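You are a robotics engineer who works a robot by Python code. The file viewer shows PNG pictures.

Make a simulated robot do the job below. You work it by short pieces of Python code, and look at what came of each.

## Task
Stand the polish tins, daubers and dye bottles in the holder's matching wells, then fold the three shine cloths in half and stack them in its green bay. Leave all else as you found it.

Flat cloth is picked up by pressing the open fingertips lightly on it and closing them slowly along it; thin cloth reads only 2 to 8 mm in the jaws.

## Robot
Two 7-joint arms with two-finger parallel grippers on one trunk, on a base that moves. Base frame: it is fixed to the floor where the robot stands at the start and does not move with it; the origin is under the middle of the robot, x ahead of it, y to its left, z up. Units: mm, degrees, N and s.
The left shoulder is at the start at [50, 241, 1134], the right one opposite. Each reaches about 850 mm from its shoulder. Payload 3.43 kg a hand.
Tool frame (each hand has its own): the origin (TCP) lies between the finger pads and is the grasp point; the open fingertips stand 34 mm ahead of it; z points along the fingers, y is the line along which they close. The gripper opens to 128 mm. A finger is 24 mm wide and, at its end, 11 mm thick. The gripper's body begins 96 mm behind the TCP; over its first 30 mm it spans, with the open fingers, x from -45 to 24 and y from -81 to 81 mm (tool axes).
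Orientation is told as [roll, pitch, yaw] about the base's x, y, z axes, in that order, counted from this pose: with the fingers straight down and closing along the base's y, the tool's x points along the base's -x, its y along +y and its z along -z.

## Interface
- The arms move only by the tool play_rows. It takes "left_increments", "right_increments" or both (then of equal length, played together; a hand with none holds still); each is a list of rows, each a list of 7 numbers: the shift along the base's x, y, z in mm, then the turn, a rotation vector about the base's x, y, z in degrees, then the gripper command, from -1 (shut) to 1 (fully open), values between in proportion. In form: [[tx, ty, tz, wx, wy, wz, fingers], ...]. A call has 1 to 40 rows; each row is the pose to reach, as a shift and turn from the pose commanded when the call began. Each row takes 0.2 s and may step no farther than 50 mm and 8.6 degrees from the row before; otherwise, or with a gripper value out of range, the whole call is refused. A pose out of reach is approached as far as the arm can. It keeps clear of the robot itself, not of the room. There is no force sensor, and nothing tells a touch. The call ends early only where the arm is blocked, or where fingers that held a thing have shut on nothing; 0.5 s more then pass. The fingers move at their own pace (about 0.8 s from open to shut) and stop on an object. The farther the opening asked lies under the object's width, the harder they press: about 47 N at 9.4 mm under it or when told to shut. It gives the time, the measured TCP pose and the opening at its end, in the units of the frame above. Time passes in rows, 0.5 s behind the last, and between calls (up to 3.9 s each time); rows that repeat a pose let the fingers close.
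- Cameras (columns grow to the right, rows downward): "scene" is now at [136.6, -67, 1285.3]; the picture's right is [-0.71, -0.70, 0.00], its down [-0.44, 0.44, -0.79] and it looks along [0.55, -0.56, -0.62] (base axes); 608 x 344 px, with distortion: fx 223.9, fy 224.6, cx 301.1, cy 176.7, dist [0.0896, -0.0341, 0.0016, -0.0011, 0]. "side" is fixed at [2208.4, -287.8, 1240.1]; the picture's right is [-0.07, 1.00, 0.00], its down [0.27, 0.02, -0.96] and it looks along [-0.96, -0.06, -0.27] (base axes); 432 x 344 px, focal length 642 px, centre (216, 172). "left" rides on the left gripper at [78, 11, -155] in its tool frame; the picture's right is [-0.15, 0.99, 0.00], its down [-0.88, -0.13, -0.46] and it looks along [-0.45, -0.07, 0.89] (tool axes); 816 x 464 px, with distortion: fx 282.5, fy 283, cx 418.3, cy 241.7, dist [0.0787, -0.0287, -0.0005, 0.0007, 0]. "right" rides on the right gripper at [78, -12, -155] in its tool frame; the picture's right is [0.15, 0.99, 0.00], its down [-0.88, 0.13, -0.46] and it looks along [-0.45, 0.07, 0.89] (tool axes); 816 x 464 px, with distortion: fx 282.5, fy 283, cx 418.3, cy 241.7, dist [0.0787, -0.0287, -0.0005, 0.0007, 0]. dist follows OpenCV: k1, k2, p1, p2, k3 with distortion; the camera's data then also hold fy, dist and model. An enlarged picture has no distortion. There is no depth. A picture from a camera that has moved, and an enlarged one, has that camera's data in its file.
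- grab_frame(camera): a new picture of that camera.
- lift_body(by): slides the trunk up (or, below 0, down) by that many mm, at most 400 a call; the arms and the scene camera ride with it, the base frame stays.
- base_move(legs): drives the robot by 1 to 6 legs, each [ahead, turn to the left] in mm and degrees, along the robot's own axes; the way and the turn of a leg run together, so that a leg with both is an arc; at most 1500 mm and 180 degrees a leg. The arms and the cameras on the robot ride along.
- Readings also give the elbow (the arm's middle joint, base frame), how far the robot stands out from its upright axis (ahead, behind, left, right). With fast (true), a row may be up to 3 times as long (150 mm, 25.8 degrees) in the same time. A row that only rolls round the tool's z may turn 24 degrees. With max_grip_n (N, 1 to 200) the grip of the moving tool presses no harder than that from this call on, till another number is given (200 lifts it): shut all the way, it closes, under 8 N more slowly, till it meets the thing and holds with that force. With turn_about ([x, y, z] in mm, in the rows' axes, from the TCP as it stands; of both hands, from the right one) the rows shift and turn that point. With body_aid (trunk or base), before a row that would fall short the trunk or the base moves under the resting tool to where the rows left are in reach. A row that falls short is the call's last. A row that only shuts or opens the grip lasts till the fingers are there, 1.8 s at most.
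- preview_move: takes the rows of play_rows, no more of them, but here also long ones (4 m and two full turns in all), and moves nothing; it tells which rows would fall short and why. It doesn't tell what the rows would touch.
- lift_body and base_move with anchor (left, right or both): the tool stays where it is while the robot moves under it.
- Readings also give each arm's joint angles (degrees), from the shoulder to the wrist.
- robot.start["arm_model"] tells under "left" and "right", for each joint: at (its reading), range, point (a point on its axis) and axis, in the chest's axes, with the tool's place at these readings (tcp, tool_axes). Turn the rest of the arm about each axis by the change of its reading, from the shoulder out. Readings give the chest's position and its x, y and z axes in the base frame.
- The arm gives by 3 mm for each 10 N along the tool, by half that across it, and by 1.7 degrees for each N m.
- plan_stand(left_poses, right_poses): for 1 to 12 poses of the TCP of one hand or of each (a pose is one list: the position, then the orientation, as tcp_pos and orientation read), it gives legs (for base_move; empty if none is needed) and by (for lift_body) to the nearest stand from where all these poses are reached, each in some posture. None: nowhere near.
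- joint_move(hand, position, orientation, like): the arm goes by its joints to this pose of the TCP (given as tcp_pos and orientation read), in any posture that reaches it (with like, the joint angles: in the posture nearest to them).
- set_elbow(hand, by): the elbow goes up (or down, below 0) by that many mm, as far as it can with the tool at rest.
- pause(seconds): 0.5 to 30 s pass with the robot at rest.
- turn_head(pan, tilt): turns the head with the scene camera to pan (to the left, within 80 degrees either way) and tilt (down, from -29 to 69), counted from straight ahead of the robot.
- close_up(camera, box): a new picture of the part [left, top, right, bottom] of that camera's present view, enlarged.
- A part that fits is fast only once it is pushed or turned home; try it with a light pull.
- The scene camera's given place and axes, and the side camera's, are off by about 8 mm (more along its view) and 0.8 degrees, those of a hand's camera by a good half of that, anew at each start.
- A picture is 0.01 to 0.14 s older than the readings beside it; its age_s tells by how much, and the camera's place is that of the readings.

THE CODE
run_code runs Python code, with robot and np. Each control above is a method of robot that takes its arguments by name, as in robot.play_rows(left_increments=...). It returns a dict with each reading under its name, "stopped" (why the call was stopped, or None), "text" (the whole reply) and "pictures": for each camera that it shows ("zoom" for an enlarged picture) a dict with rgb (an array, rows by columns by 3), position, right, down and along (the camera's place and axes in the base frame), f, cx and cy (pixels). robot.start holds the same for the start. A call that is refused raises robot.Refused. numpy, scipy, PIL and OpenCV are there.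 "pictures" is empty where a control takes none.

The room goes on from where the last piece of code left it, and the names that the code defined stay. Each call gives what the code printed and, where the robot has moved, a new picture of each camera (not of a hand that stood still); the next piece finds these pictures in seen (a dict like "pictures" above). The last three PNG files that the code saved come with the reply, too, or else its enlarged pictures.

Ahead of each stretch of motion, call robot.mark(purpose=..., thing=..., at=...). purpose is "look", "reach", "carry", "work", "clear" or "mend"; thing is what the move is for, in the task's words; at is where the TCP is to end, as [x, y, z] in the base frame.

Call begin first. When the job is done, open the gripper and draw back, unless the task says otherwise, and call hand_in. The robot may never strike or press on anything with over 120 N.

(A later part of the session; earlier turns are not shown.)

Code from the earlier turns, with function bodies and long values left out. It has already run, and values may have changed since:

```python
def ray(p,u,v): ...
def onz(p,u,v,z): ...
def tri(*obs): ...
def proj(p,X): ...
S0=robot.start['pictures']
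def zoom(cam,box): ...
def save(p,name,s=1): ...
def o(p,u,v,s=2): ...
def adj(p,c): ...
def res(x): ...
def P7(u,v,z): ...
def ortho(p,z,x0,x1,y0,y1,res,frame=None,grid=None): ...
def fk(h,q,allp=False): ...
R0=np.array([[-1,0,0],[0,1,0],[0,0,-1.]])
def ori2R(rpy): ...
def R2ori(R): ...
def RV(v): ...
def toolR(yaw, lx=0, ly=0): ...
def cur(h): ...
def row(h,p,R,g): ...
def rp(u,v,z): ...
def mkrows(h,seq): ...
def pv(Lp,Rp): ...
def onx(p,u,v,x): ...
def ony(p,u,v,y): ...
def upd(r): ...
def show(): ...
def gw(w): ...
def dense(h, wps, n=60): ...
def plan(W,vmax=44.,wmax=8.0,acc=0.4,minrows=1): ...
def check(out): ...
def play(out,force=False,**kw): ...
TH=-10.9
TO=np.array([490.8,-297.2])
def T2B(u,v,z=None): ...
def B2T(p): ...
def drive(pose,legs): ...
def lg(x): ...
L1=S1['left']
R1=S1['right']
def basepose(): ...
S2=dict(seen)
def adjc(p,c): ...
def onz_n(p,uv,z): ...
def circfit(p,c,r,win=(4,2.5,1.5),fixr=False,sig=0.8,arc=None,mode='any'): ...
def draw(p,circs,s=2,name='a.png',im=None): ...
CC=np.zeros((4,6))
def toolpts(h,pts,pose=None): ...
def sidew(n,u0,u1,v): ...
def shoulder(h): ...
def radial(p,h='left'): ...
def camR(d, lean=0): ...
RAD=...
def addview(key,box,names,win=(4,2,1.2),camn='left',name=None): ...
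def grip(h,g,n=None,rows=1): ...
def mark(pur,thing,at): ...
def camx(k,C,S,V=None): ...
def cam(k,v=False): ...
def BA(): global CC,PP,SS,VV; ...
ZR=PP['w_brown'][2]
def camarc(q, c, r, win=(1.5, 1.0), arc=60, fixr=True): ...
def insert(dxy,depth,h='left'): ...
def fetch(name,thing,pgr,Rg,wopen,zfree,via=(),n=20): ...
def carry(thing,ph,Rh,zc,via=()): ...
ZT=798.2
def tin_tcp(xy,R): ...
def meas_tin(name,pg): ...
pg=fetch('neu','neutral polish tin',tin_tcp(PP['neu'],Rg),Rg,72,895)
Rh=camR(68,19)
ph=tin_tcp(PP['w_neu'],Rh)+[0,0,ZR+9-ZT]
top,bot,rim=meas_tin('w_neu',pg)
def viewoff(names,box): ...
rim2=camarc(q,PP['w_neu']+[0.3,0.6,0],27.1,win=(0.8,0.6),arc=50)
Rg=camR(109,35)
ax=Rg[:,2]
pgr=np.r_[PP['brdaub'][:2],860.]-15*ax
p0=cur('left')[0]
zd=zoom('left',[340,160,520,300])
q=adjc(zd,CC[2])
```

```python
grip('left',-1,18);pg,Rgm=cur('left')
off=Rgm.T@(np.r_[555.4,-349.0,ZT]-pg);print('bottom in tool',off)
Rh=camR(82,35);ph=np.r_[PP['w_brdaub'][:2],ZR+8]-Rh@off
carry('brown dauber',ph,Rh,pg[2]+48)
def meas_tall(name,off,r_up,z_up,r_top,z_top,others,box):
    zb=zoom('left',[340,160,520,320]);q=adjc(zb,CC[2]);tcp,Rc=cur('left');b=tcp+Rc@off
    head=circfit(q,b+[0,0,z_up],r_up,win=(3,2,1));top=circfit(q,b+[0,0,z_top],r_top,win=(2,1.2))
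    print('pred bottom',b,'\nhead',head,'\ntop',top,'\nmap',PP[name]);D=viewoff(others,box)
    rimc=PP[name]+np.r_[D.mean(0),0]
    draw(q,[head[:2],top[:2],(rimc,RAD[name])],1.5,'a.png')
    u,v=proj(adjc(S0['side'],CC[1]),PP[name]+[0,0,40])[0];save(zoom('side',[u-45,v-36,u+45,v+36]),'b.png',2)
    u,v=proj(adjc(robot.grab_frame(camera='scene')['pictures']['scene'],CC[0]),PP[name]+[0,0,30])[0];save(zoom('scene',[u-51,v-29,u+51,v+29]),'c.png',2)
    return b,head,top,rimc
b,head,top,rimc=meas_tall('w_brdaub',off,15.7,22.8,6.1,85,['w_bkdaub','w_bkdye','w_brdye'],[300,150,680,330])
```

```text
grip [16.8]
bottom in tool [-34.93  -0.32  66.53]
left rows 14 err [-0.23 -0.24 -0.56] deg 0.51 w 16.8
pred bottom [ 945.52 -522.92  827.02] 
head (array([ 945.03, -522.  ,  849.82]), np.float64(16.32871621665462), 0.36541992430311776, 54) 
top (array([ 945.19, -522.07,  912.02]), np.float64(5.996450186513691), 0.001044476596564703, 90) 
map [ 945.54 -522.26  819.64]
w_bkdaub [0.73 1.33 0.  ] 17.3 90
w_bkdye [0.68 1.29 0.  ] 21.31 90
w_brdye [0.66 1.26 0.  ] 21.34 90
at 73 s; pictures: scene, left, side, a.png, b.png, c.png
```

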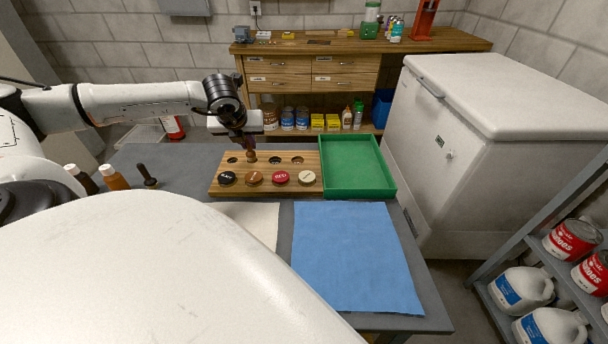

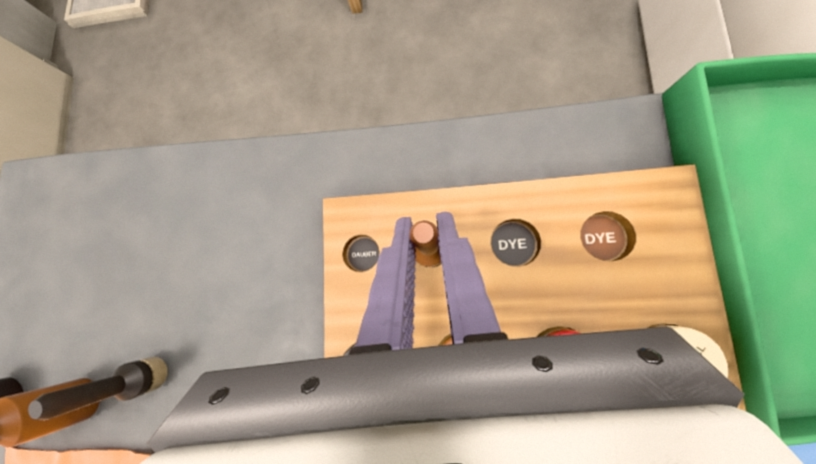

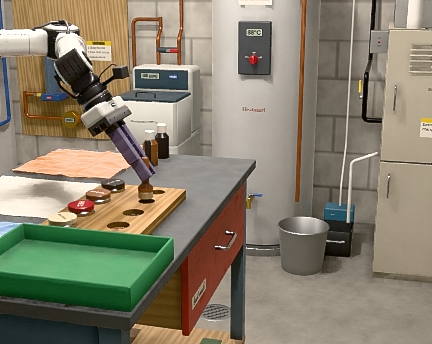

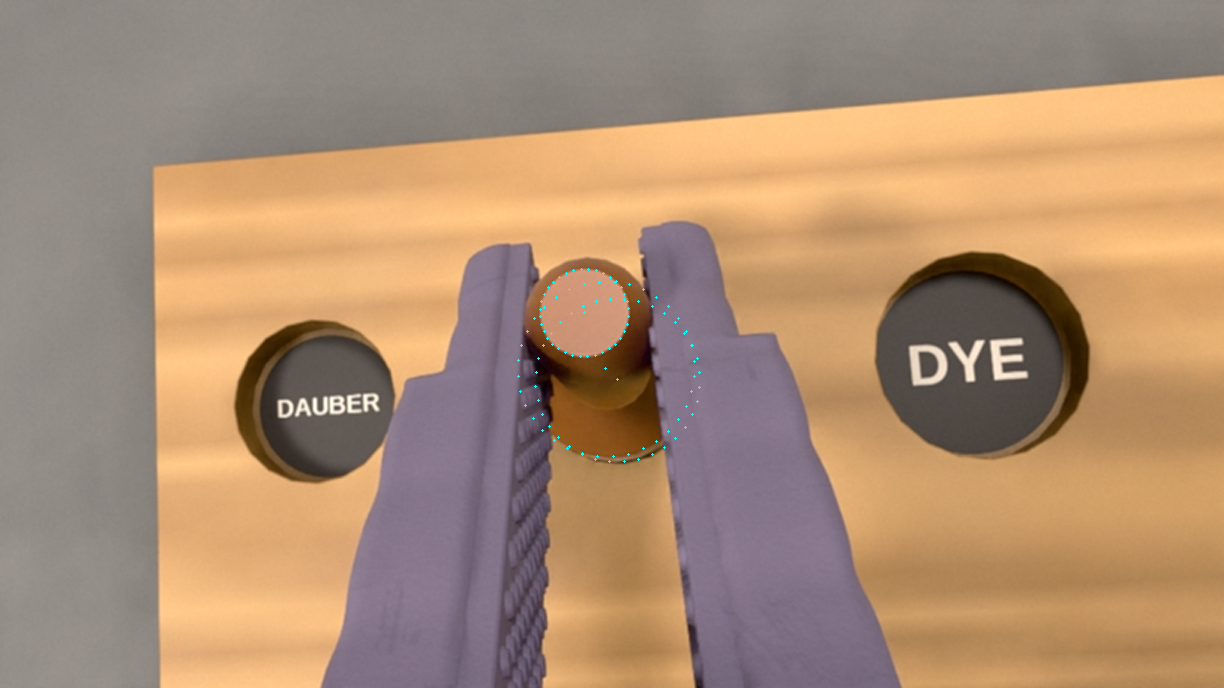

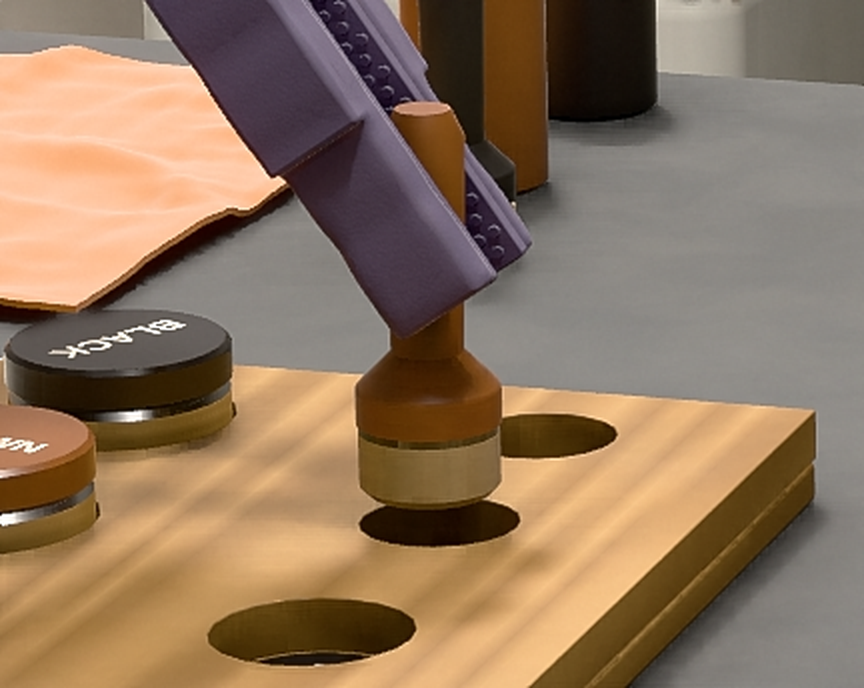

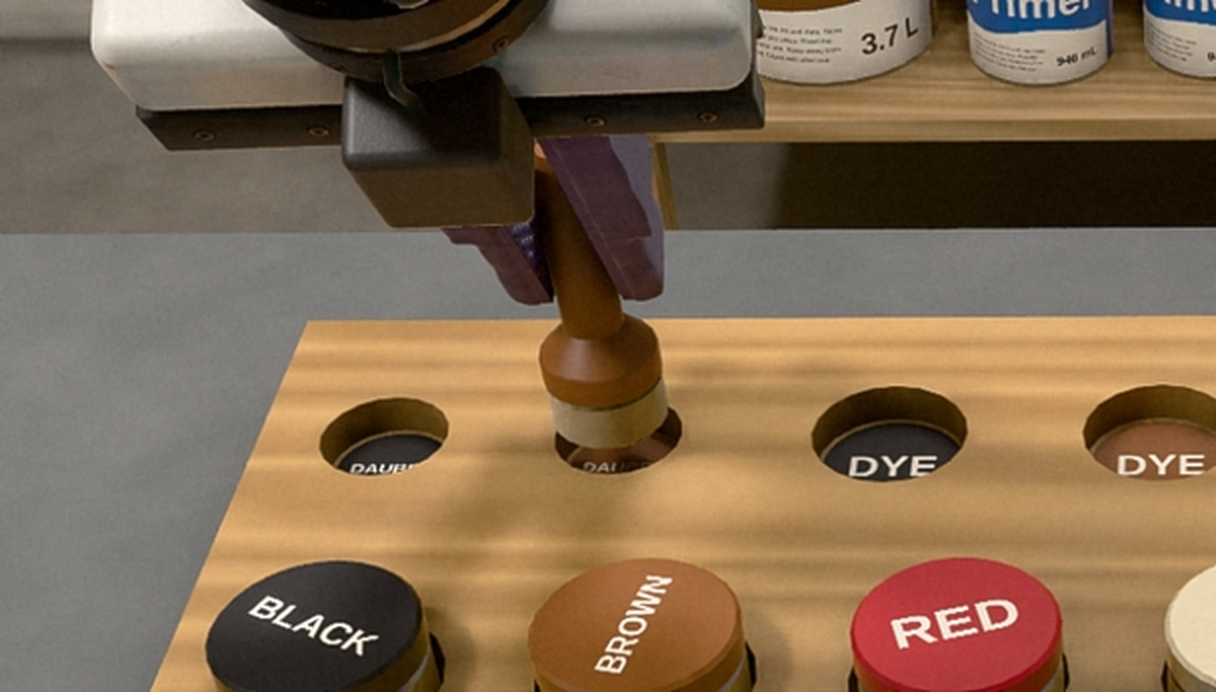

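```python
insert([0.9,1.8],18.5)
p0,Rc=cur('left');pe=p0-45*Rc[:,2]+[0,0,22]
mark('clear','brown dauber',pe);grip('left',gw(34))
Rg=camR(105);pgr=np.r_[PP['bkdaub'][:2],882.]
mark('reach','black dauber',pgr)
play(plan({'left':[dict(p=pe,r=20),dict(p=pgr+[0,0,58],R=Rg,g=gw(42),r=14),dict(p=pgr,v=0.6)]}))
zd=zoom('left',[340,160,520,300]);q=adjc(zd,CC[2])
hd=camarc(q,np.r_[PP['bkdaub'][:2],ZT+1.5],14.8,win=(2.5,1));tp=circfit(q,PP['bkdaub'],6,win=(2,1));print(hd,tp,cur('left')[0])
draw(q,[hd[:2],tp[:2]],1.5,'a.png')
```

```text
insert err [-0.4  0.2  0.3] w 16.8
grip [33.8]
left rows 12 err [ 0.03 -0.36 -0.4 ] deg 0.42 w 42.8
(array([ 656.09, -567.99,  799.7 ]), 14.8, 0.21, 59) (array([ 656.69, -568.91,  883.31]), np.float64(5.957145647673221), 0.012892759948199828, 79) [ 656.1 -568.6  881.6]
at 78 s; pictures: scene, left, side, a.png
```

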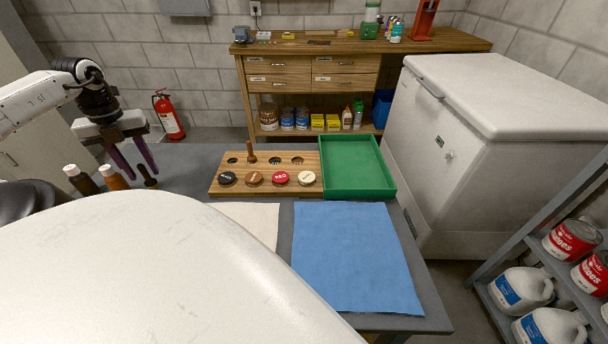

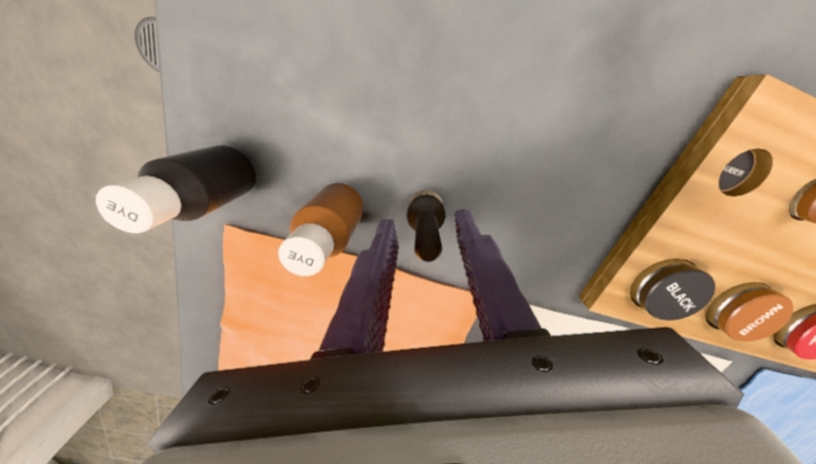

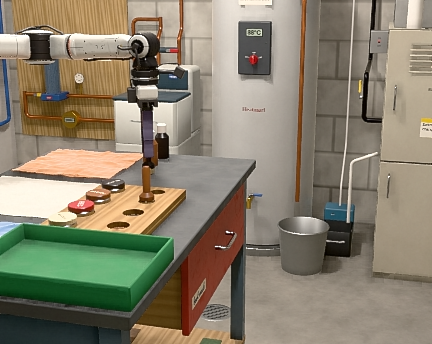

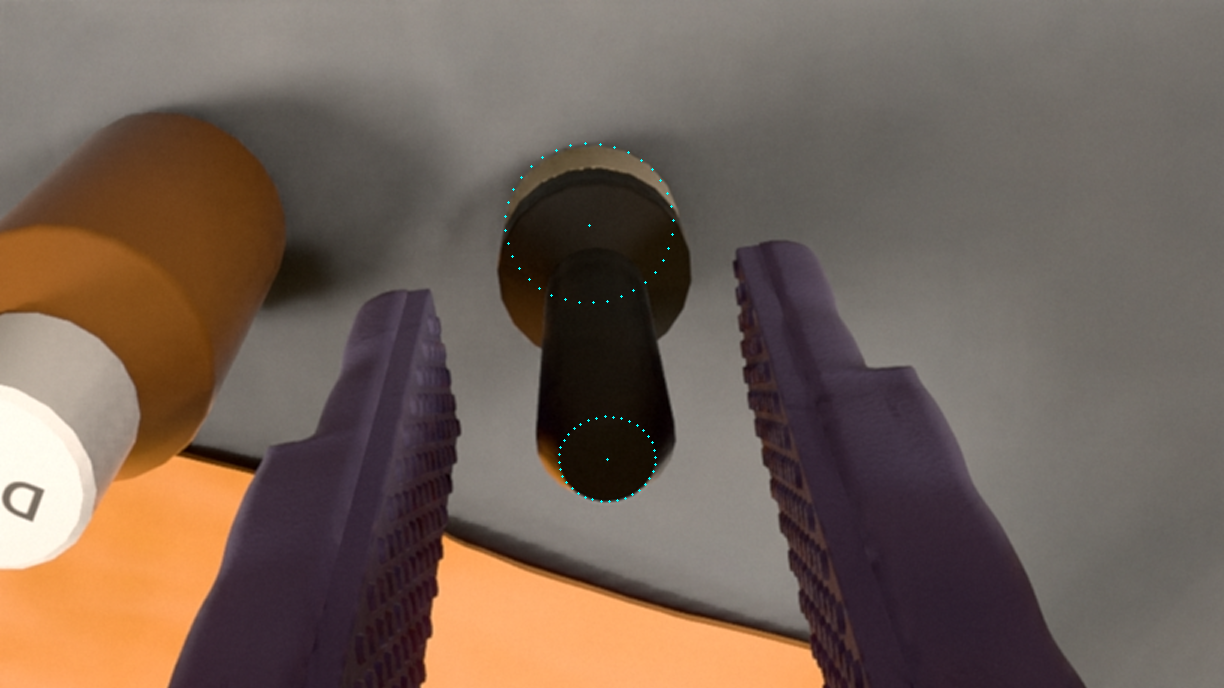

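```python
q=adjc(zoom('left',[80,130,380,300]),CC[2]);CAP={}
for n in('brdye','bkdye'):
    c=circfit(q,PP[n],13,win=(3,2,1.2));print(n,c,PP[n]);CAP[n]=c[0]
grip('left',-1,18);pg,Rgm=cur('left')
off=Rgm.T@(np.r_[656.3,-568.3,ZT]-pg);print('bottom in tool',off)
Rh=camR(88);ph=np.r_[PP['w_bkdaub'][:2],ZR+8]-Rh@off
carry('black dauber',ph,Rh,pg[2]+45)
def meas_v(name,off,rb,zb_=1.5):
    zb=zoom('left',[360,155,500,265]);q=adjc(zb,CC[2]);tcp,Rc=cur('left');b=tcp+Rc@off
    bot=camarc(q,b+[0,0,zb_],rb,win=(1.5,1),arc=70);rim=camarc(q,PP[name],RAD[name],win=(2,1),arc=65)
    print('pred bottom',b,'\nbot',bot,'\nrim',rim,'\nmap',PP[name],'\ncorr',rim[0][:2]-bot[0][:2])
    draw(q,[bot[:2],rim[:2]],1.5,'a.png')
    u,v=proj(adjc(S0['side'],CC[1]),PP[name]+[0,0,35])[0];save(zoom('side',[u-40,v-32,u+40,v+32]),'b.png',2)
    return b,bot,rim
b,bot,rim=meas_v('w_bkdaub',off,15.0)
```

```text
brdye (array([ 583.25, -575.65,  890.72]), np.float64(12.89158545738599), 0.009299433505324473, 89) [ 582.81 -575.27  890.72]
bkdye (array([ 496.54, -557.36,  890.81]), np.float64(12.932563719381722), 0.09455766220132489, 90) [ 495.51 -557.1   890.81]
grip [16.7]
bottom in tool [ 0.19 -0.29 83.5 ]
left rows 9 err [ 0.34 -0.12  0.27] deg 0.22 w 16.7
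pred bottom [ 882.21 -510.35  827.9 ] 
bot (array([ 882.55, -510.57,  829.4 ]), 15.0, 0.1, 70) 
rim (array([ 882.23, -510.22,  819.65]), 17.2, 0.05, 70) 
map [ 881.88 -510.08  819.65] 
corr [-0.31  0.34]
at 83 s; pictures: scene, left, side, a.png, b.png
```

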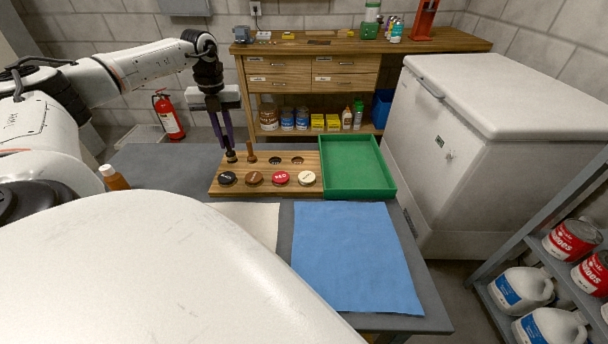

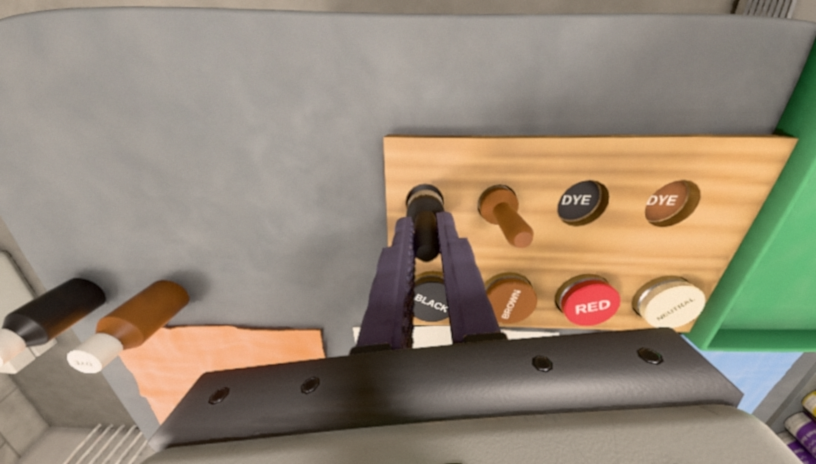

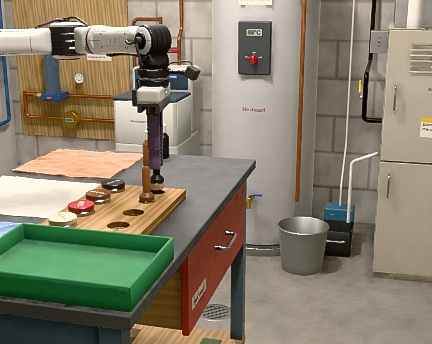

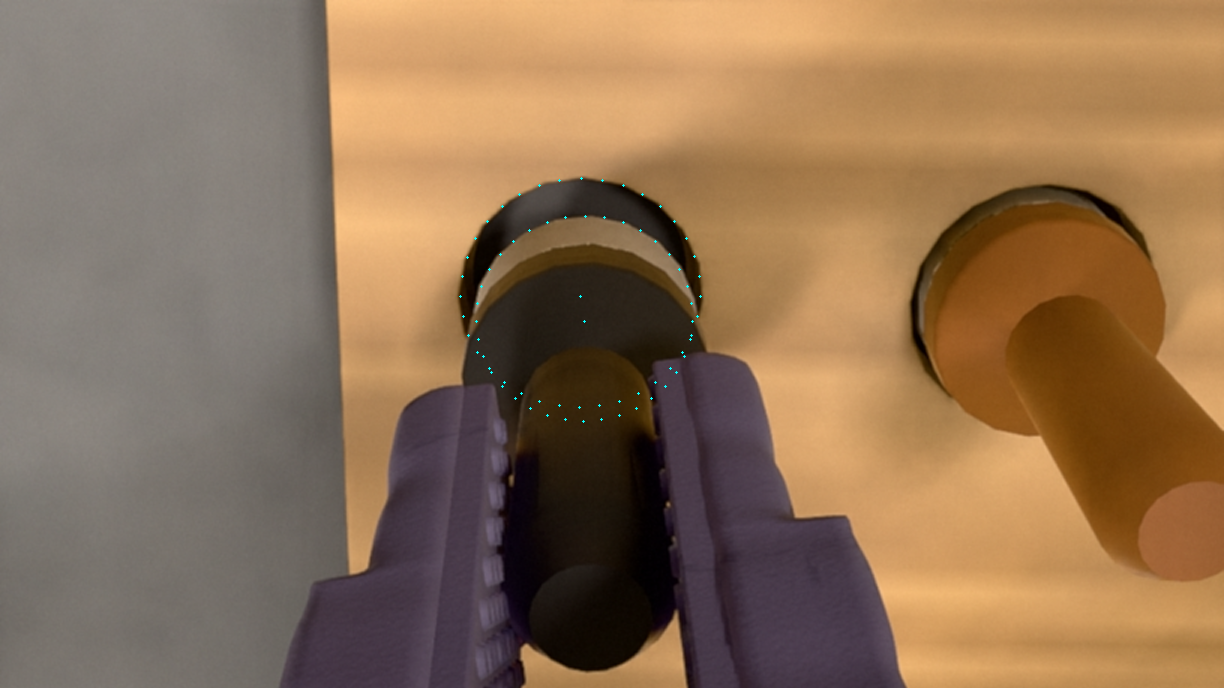

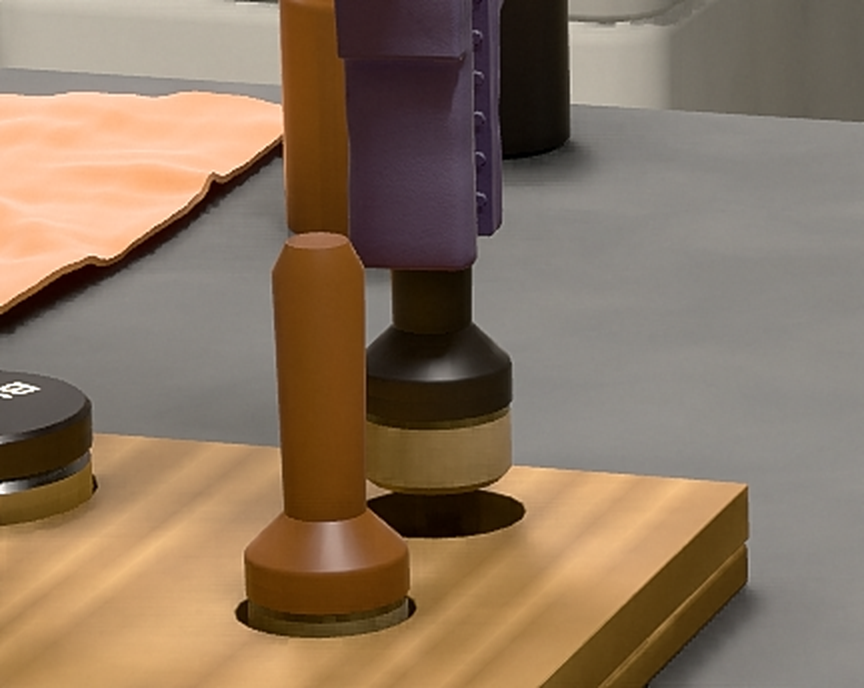

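```python
insert([-0.3,0.4],19.4)
mark('clear','black dauber',cur('left')[0]+[0,0,50]);grip('left',gw(34))
Rg=camR(105);cxy=0.5*(CAP['brdye']+PP['brdye'])[:2]
pg=fetch('brdye','brown dye bottle',np.r_[cxy,863.],Rg,62,950,n=15);Rgm=cur('left')[1]
off=Rgm.T@(np.r_[cxy,ZT]-pg);print('bottom in tool',off)
Rh=camR(72);ph=np.r_[PP['w_brdye'][:2],ZR+7]-Rh@off
carry('brown dye bottle',ph,Rh,pg[2]+56,via=[T2B(560,228)])
b,bot,rim=meas_v('w_brdye',off,20.0)
```

```text
insert err [-0.5  0.8 -0.2] w 16.7
grip [33.7]
left rows 13 err [ 0.67 -0.64  0.2 ] deg 0.14 w 60.5
grip [38.4]
bottom in tool [ 0.63 -0.4  65.  ]
left rows 19 err [-0.01  0.31 -0.43] deg 0.14 w 38.2
pred bottom [1092.38 -550.12  826.2 ] 
bot (array([1091.82, -550.81,  827.7 ]), 20.0, 0.13, 70) 
rim (array([1092.76, -549.52,  819.63]), 21.2, 0.09, 70) 
map [1092.32 -550.29  819.63] 
corr [0.94 1.29]
at 94 s; pictures: scene, left, side, a.png, b.png
```

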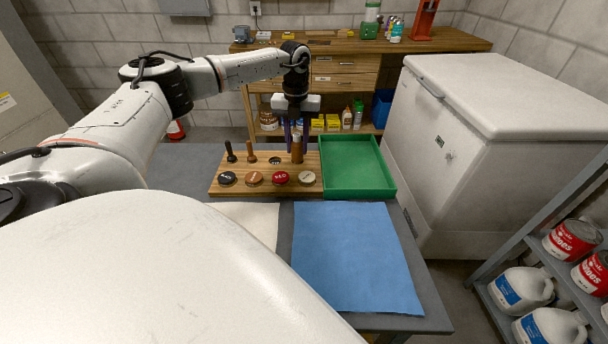

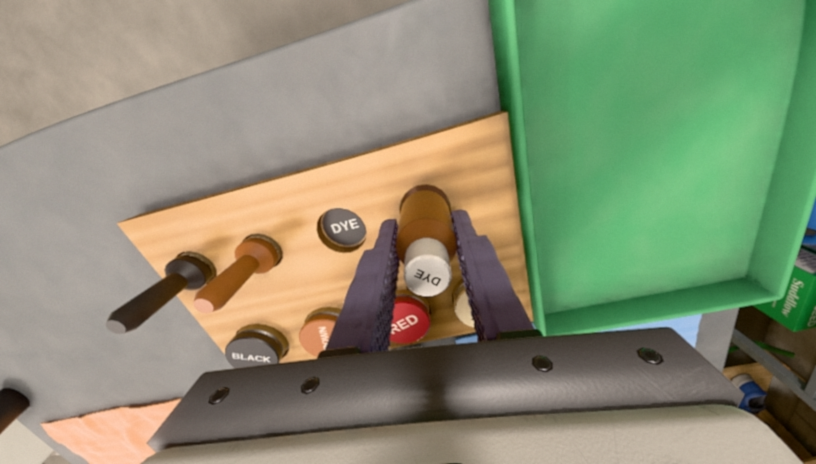

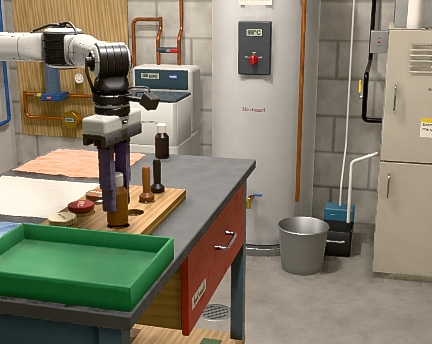

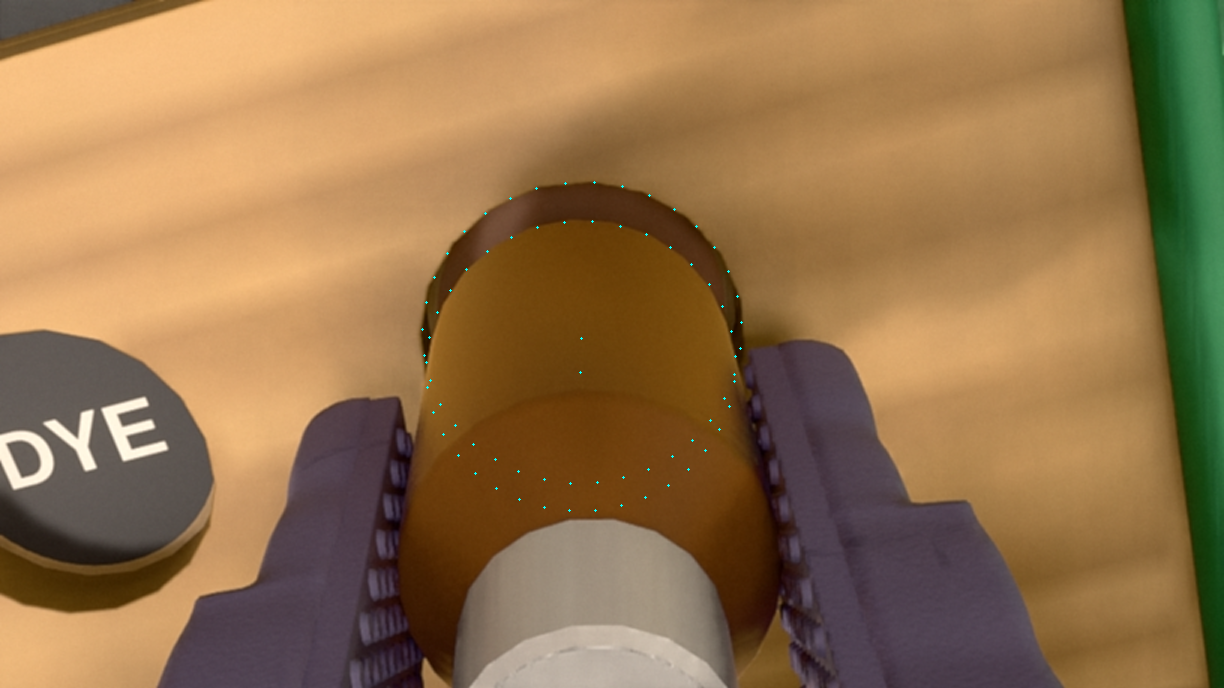

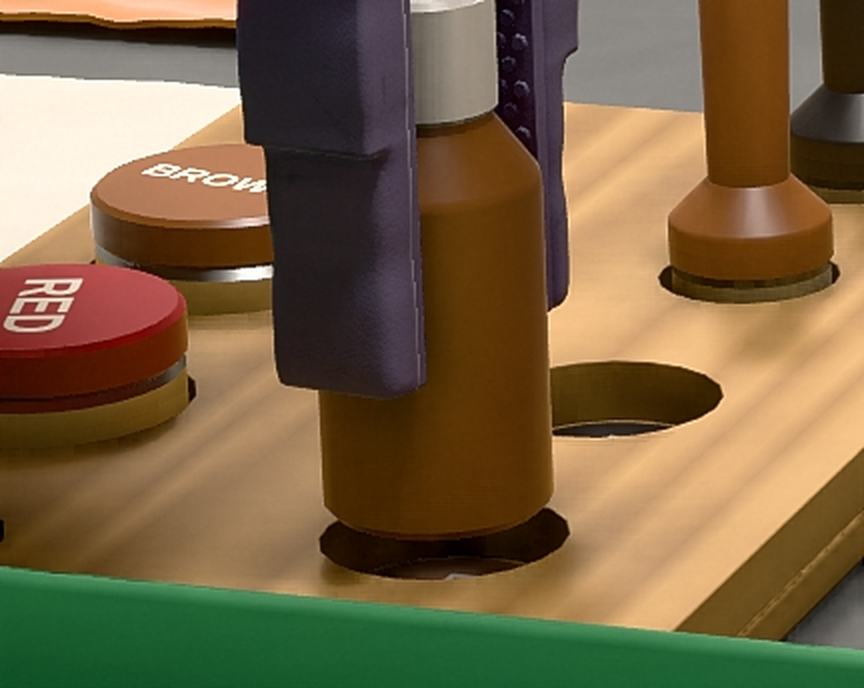

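```python
insert([0.85,0.55],17.7)
mark('clear','brown dye bottle',cur('left')[0]+[0,0,75]);grip('left',gw(54))
Rg=camR(112);cxy=np.array([496.2,-557.3])
pg=fetch('bkdye','black dye bottle',np.r_[cxy,863.],Rg,62,955,n=15);Rgm=cur('left')[1]
off=Rgm.T@(np.r_[cxy,ZT]-pg);print('bottom in tool',off)
Rh=camR(80);ph=np.r_[PP['w_bkdye'][:2],ZR+7]-Rh@off
carry('black dye bottle',ph,Rh,pg[2]+56,via=[T2B(555,235)])
b,bot,rim=meas_v('w_bkdye',off,19.5)
```

```text
insert err [-0.05  0.25  0.5 ] w 38.2
grip [54.2]
left rows 21 err [ 0.1 -0.2 -0.2] deg 0.42 w 60.2
grip [38.4]
bottom in tool [ 0.32  0.36 64.9 ]
left rows 20 err [ 0.25  0.61 -0.23] deg 0.32 w 38.2
pred bottom [1019.19 -535.76  826.4 ] 
bot (array([1018.34, -535.54,  827.9 ]), 19.5, 0.01, 70) 
rim (array([1019.58, -535.89,  819.64]), 21.2, 0.1, 70) 
map [1018.96 -536.26  819.64] 
corr [ 1.24 -0.35]
at 107 s; pictures: scene, left, side, a.png, b.png
```

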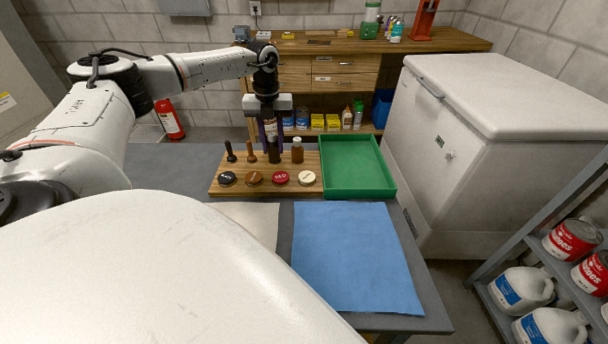

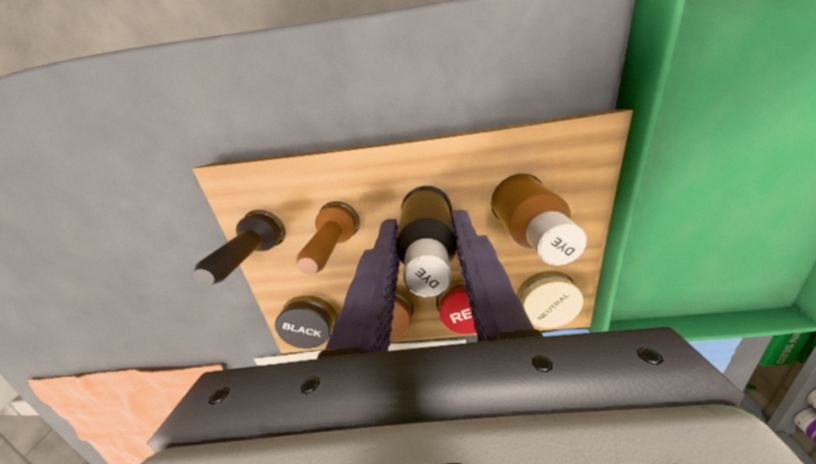

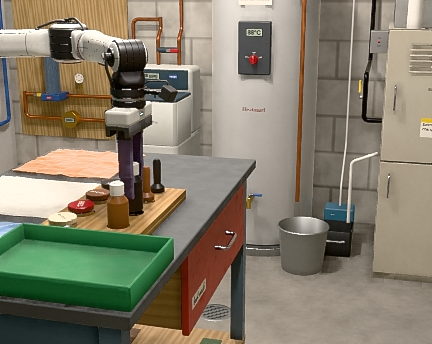

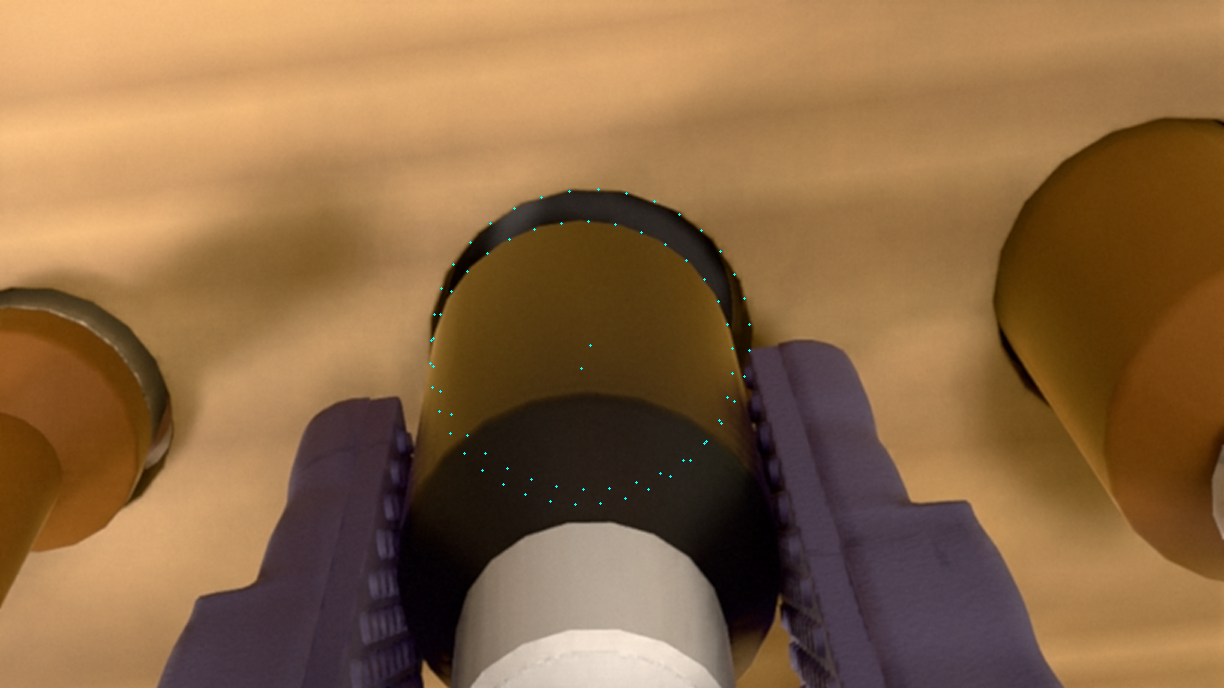

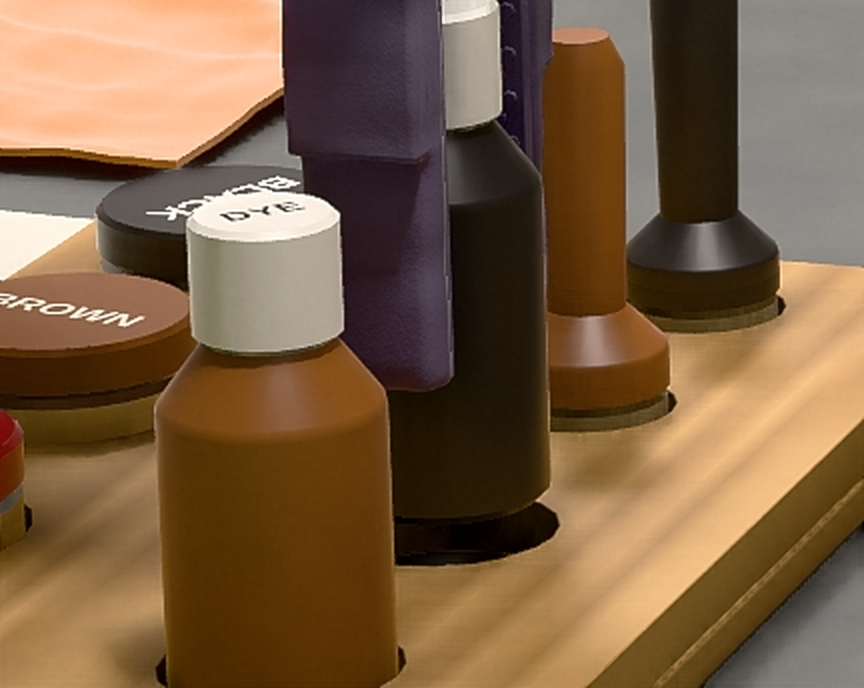

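```python
insert([1.25,-0.5],17.9)
mark('clear','black dye bottle',cur('left')[0]+[0,0,75]);grip('left',gw(52))
# refine table frame from the wells
a=PP['w_neu']-PP['w_bktin'];b_=PP['w_brdye']-PP['w_bkdaub'];print(np.degrees(np.arctan2(a[1],a[0])),np.degrees(np.arctan2(b_[1],b_[0])))
def TF(P):
    c,s=np.cos(np.radians(TH)),np.sin(np.radians(TH));u=P[:,0];v=-P[:,1]
    return np.c_[TO[0]+c*u+s*v,TO[1]+s*u-c*v,P[:,2]]
zc1=zoom('scene',[270,125,450,330]);qc1=adjc(zc1,CC[0])
save(ortho(qc1,836,680,950,-320,30,0.4,TF,50),'a.png')
save(ortho(adjc(S2['left'],CC[2]),802,300,950,-630,-260,0.5,TF,50),'b.png')
save(ortho(qc1,802,560,950,-630,-260,0.5,TF,50),'c.png')
```

```text
insert err [-0.55 -0.5   0.3 ] w 38.2
grip [52.2]
-10.793253367332142 -10.817296222876683
at 110 s; pictures: scene, left, side, a.png, b.png, c.png
```

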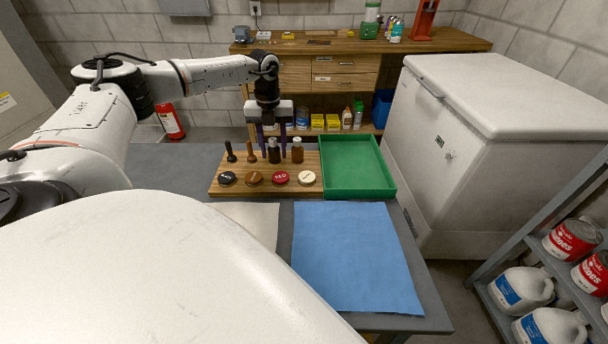

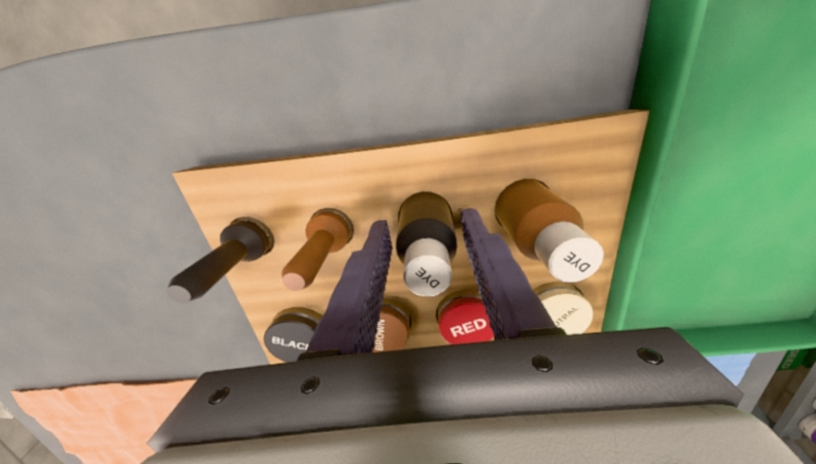

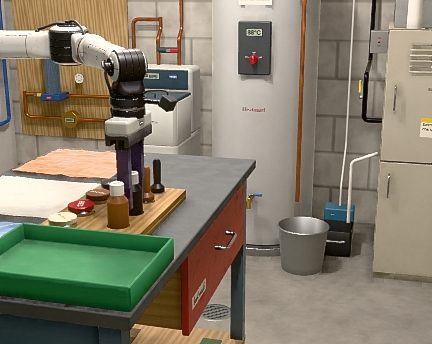

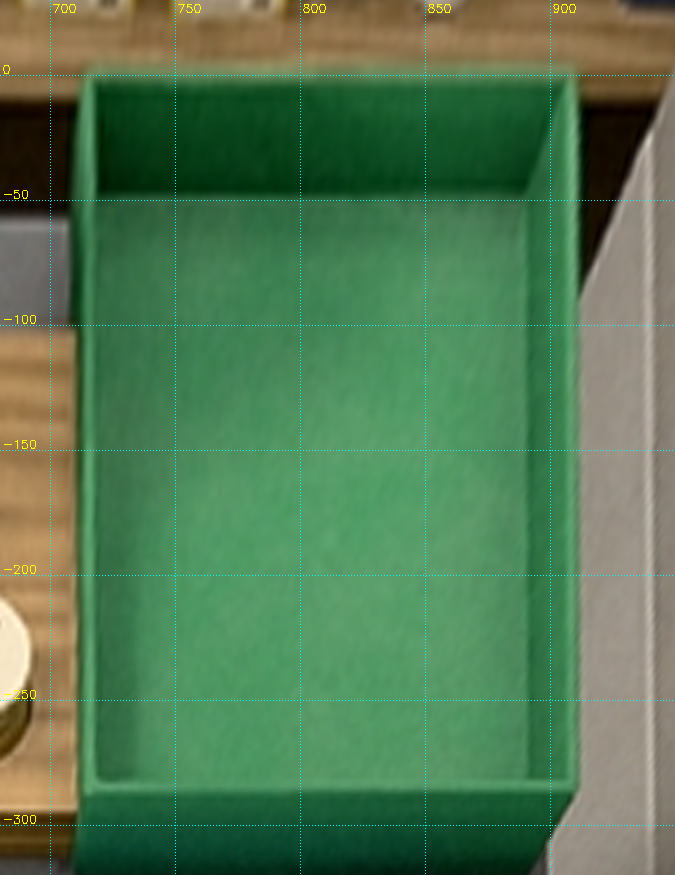

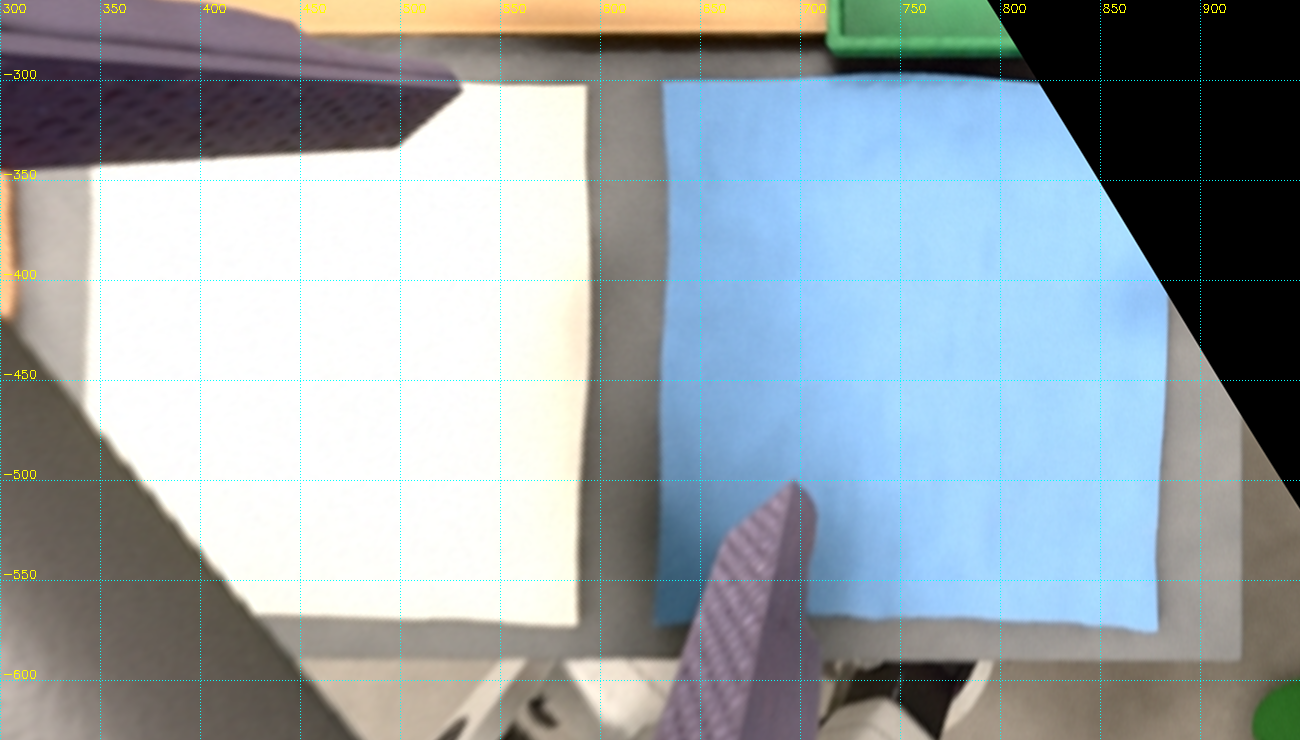

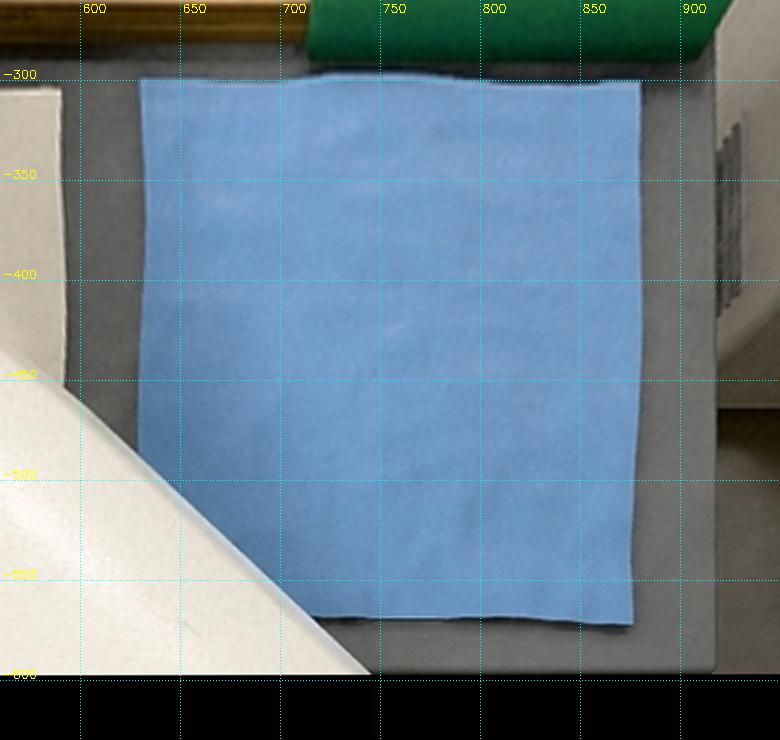

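```python
b1=np.array([349.7,-1352.7]);Rb=RV([0,0,20.03])[:2,:2]
for n,a,c in [('plate R corner',(318,317),(731,309)),('trunk',(122,293),(812,316))]:
    X,e=tri((adjc(R1,CC[3]),*a),(adjc(L1,CC[2]),*c));print(n,Rb@(X[:2]-b1),X[2],e)
FACE=TH+90
def tR(yaw,fwd=0,right=0):
    # yaw: camera side, counted CCW from +u ; fingers lean toward the far side by fwd, toward +u by right
    return RV([0,0,FACE])@RV([-right,-fwd,0])@RV([0,0,yaw-90+180])@R0
def tip(u,v,z,R):return T2B(u,v,z)-34*R[:,2],R
def hypo(stand):
    # maps base poses as seen from a stand (u,v,turn left of facing) on to the present stand
    bp=basepose();A=RV([0,0,bp[2]-(FACE+stand[2])]);o_=T2B(stand[0],stand[1],0)
    return lambda pr:(np.r_[bp[:2],0]+A@(pr[0]-o_),A@pr[1])
def pair(u,v,z,ang,half,RL,RR):
    c,s=np.cos(np.radians(ang)),np.sin(np.radians(ang))
    return tip(u-half*c,v+half*s,z,RL),tip(u+half*c,v-half*s,z,RR)
def robR(d):return camR(basepose()[2]+d)
def rob(x,y,z):
    bp=basepose();return np.r_[bp[:2],0]+RV([0,0,bp[2]])@np.array([x,y,z])
def trial(uc,st1,st2,yl=0,yr=0):
    f=hypo(st1);g=hypo(st2)
    S=[((rob(470,330,1000),robR(10)),(rob(370,-230,1010),robR(-30)))]
    for z in(900,800,985):
        a,b=pair(uc,436,z,0,98,tR(yl),tR(yr));S.append((f(a),f(b)))
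    for args in[(740,300,985,45,98,tR(45,8,15),tR(45,10,-8)),(895,142,975,90,98,tR(90,22,33),tR(90,26,-12)),(890,142,920,90,98,tR(90,22,33),tR(90,26,-12)),(765,142,815,90,98,tR(90,18,25),tR(90,28,-12))]:
        a,b=pair(*args);S.append((g(a),g(b)))
    print(uc,st1,st2,pv([s[0] for s in S],[s[1] for s in S]))
for st in[(640,770,0)]:
    trial(754,st,st);trial(468,st,st);trial(178,(640,815,30),st);trial(178,(640,815,40),st)
```

```text
plate R corner [  22.13 -158.94] 762.3084950719102 [4.7, 4.7]
trunk [200.2  -29.64] 951.3422765316321 [3.3, 3.3]
754 (640, 770, 0) (640, 770, 0) every row is in reach
468 (640, 770, 0) (640, 770, 0) right hand would fall short: row 3 (row 3: the arm would meet the robot's body; short by 41.0 mm and 0.0 degrees; another posture of the arm reaches the last pose; with body_aid the robot looks for a place from which the rows are in reach)
178 (640, 815, 30) (640, 770, 0) right hand would fall short: row 2, 3, 4 (row 2: the arm would meet the robot's body; short by 37.0 mm and 9.0 degrees; another posture of the arm reaches the last pose; with body_aid the robot looks for a place from which the rows are in reach)
178 (640, 815, 40) (640, 770, 0) left hand would fall short: row 4 (row 4: the arm is stretched; short by 18.0 mm and 0.0 degrees; another posture of the arm reaches the last pose; with body_aid the robot looks for a place from which the rows are in reach)
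right hand would fall short: row 3 (row 3: joint 3, 7 at its end (1 is at the shoulder); short by 26.0 mm and 1.0 degrees; another posture of the arm reaches the last pose; with body_aid the robot looks for a place from which the rows are in reach)
at 110 s; pictures: scene, side
```

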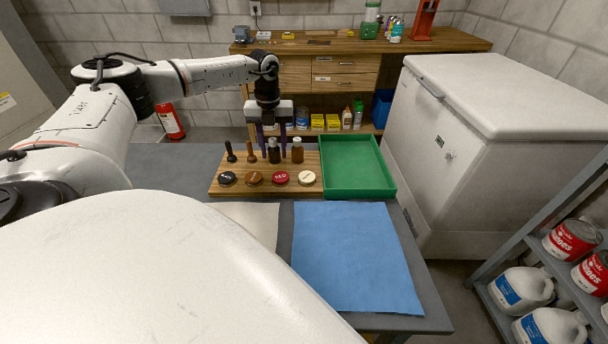

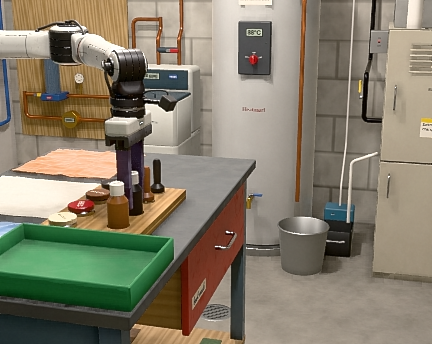

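```python
import re
def short(t):return 'OK' if t.startswith('every') else ' | '.join(re.findall(r'(\w+ hand would fall short: .*?degrees)',t)).replace(' hand would fall short','')
def trial(uc,st1,st2,yl=0,yr=0,half=98,only=None):
    f=hypo(st1);g=hypo(st2)
    S=[((rob(470,330,1000),robR(10)),(rob(370,-230,1010),robR(-30)))]
    for z in(900,796,985):
        a,b=pair(uc,436,z,0,half,tR(yl),tR(yr));S.append((f(a),f(b)))
    for args in[(740,300,985,45,half,tR(45,8,15),tR(50,10,-8)),(895,142,975,90,half,tR(90,22,33),tR(90,26,-12)),(890,142,920,90,half,tR(90,22,33),tR(90,26,-12)),(765,142,815,90,half,tR(90,18,25),tR(90,28,-12))]:
        a,b=pair(*args);S.append((g(a),g(b)))
    if only:S=S[:only]
    print(uc,st1,st2,yr,short(pv([s[0] for s in S],[s[1] for s in S])))
for st in[(600,770,0),(620,770,0),(620,785,0),(640,785,0)]:
    for yr in(0,20):trial(468,st,st,0,yr)
for u0 in(600,620):
  for a in(30,35,40):
    for yr in(0,20):trial(178,(u0,812,a),(u0,770,0),0,yr,only=4)
```

```text
468 (600, 770, 0) (600, 770, 0) 0 OK
468 (600, 770, 0) (600, 770, 0) 20 OK
468 (620, 770, 0) (620, 770, 0) 0 right: row 3 (row 3: the arm would meet the robot's body; short by 20.0 mm and 0.0 degrees
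468 (620, 770, 0) (620, 770, 0) 20 OK
468 (620, 785, 0) (620, 785, 0) 0 OK
468 (620, 785, 0) (620, 785, 0) 20 OK
468 (640, 785, 0) (640, 785, 0) 0 right: row 3 (row 3: the arm would meet the robot's body; short by 13.0 mm and 0.0 degrees
468 (640, 785, 0) (640, 785, 0) 20 OK
178 (600, 812, 30) (600, 770, 0) 0 right: row 2, 3, 4 (row 2: the arm would meet the robot's body; short by 10.0 mm and 2.0 degrees
178 (600, 812, 30) (600, 770, 0) 20 OK
178 (600, 812, 35) (600, 770, 0) 0 right: row 3, 4 (row 3: the arm would meet the robot's body; short by 94.0 mm and 0.0 degrees
178 (600, 812, 35) (600, 770, 0) 20 OK
178 (600, 812, 40) (600, 770, 0) 0 right: row 3, 4 (row 3: joint 3, 7 at its end (1 is at the shoulder); short by 71.0 mm and 1.0 degrees
178 (600, 812, 40) (600, 770, 0) 20 OK
178 (620, 812, 30) (620, 770, 0) 0 right: row 2, 3, 4 (row 2: the arm would meet the robot's body; short by 19.0 mm and 5.0 degrees
178 (620, 812, 30) (620, 770, 0) 20 OK
178 (620, 812, 35) (620, 770, 0) 0 right: row 2, 3, 4 (row 2: the arm would meet the robot's body; short by 5.0 mm and 2.0 degrees
178 (620, 812, 35) (620, 770, 0) 20 OK
178 (620, 812, 40) (620, 770, 0) 0 right: row 3, 4 (row 3: joint 3, 7 at its end (1 is at the shoulder); short by 59.0 mm and 1.0 degrees
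178 (620, 812, 40) (620, 770, 0) 20 OK
at 110 s; pictures: scene, side
```

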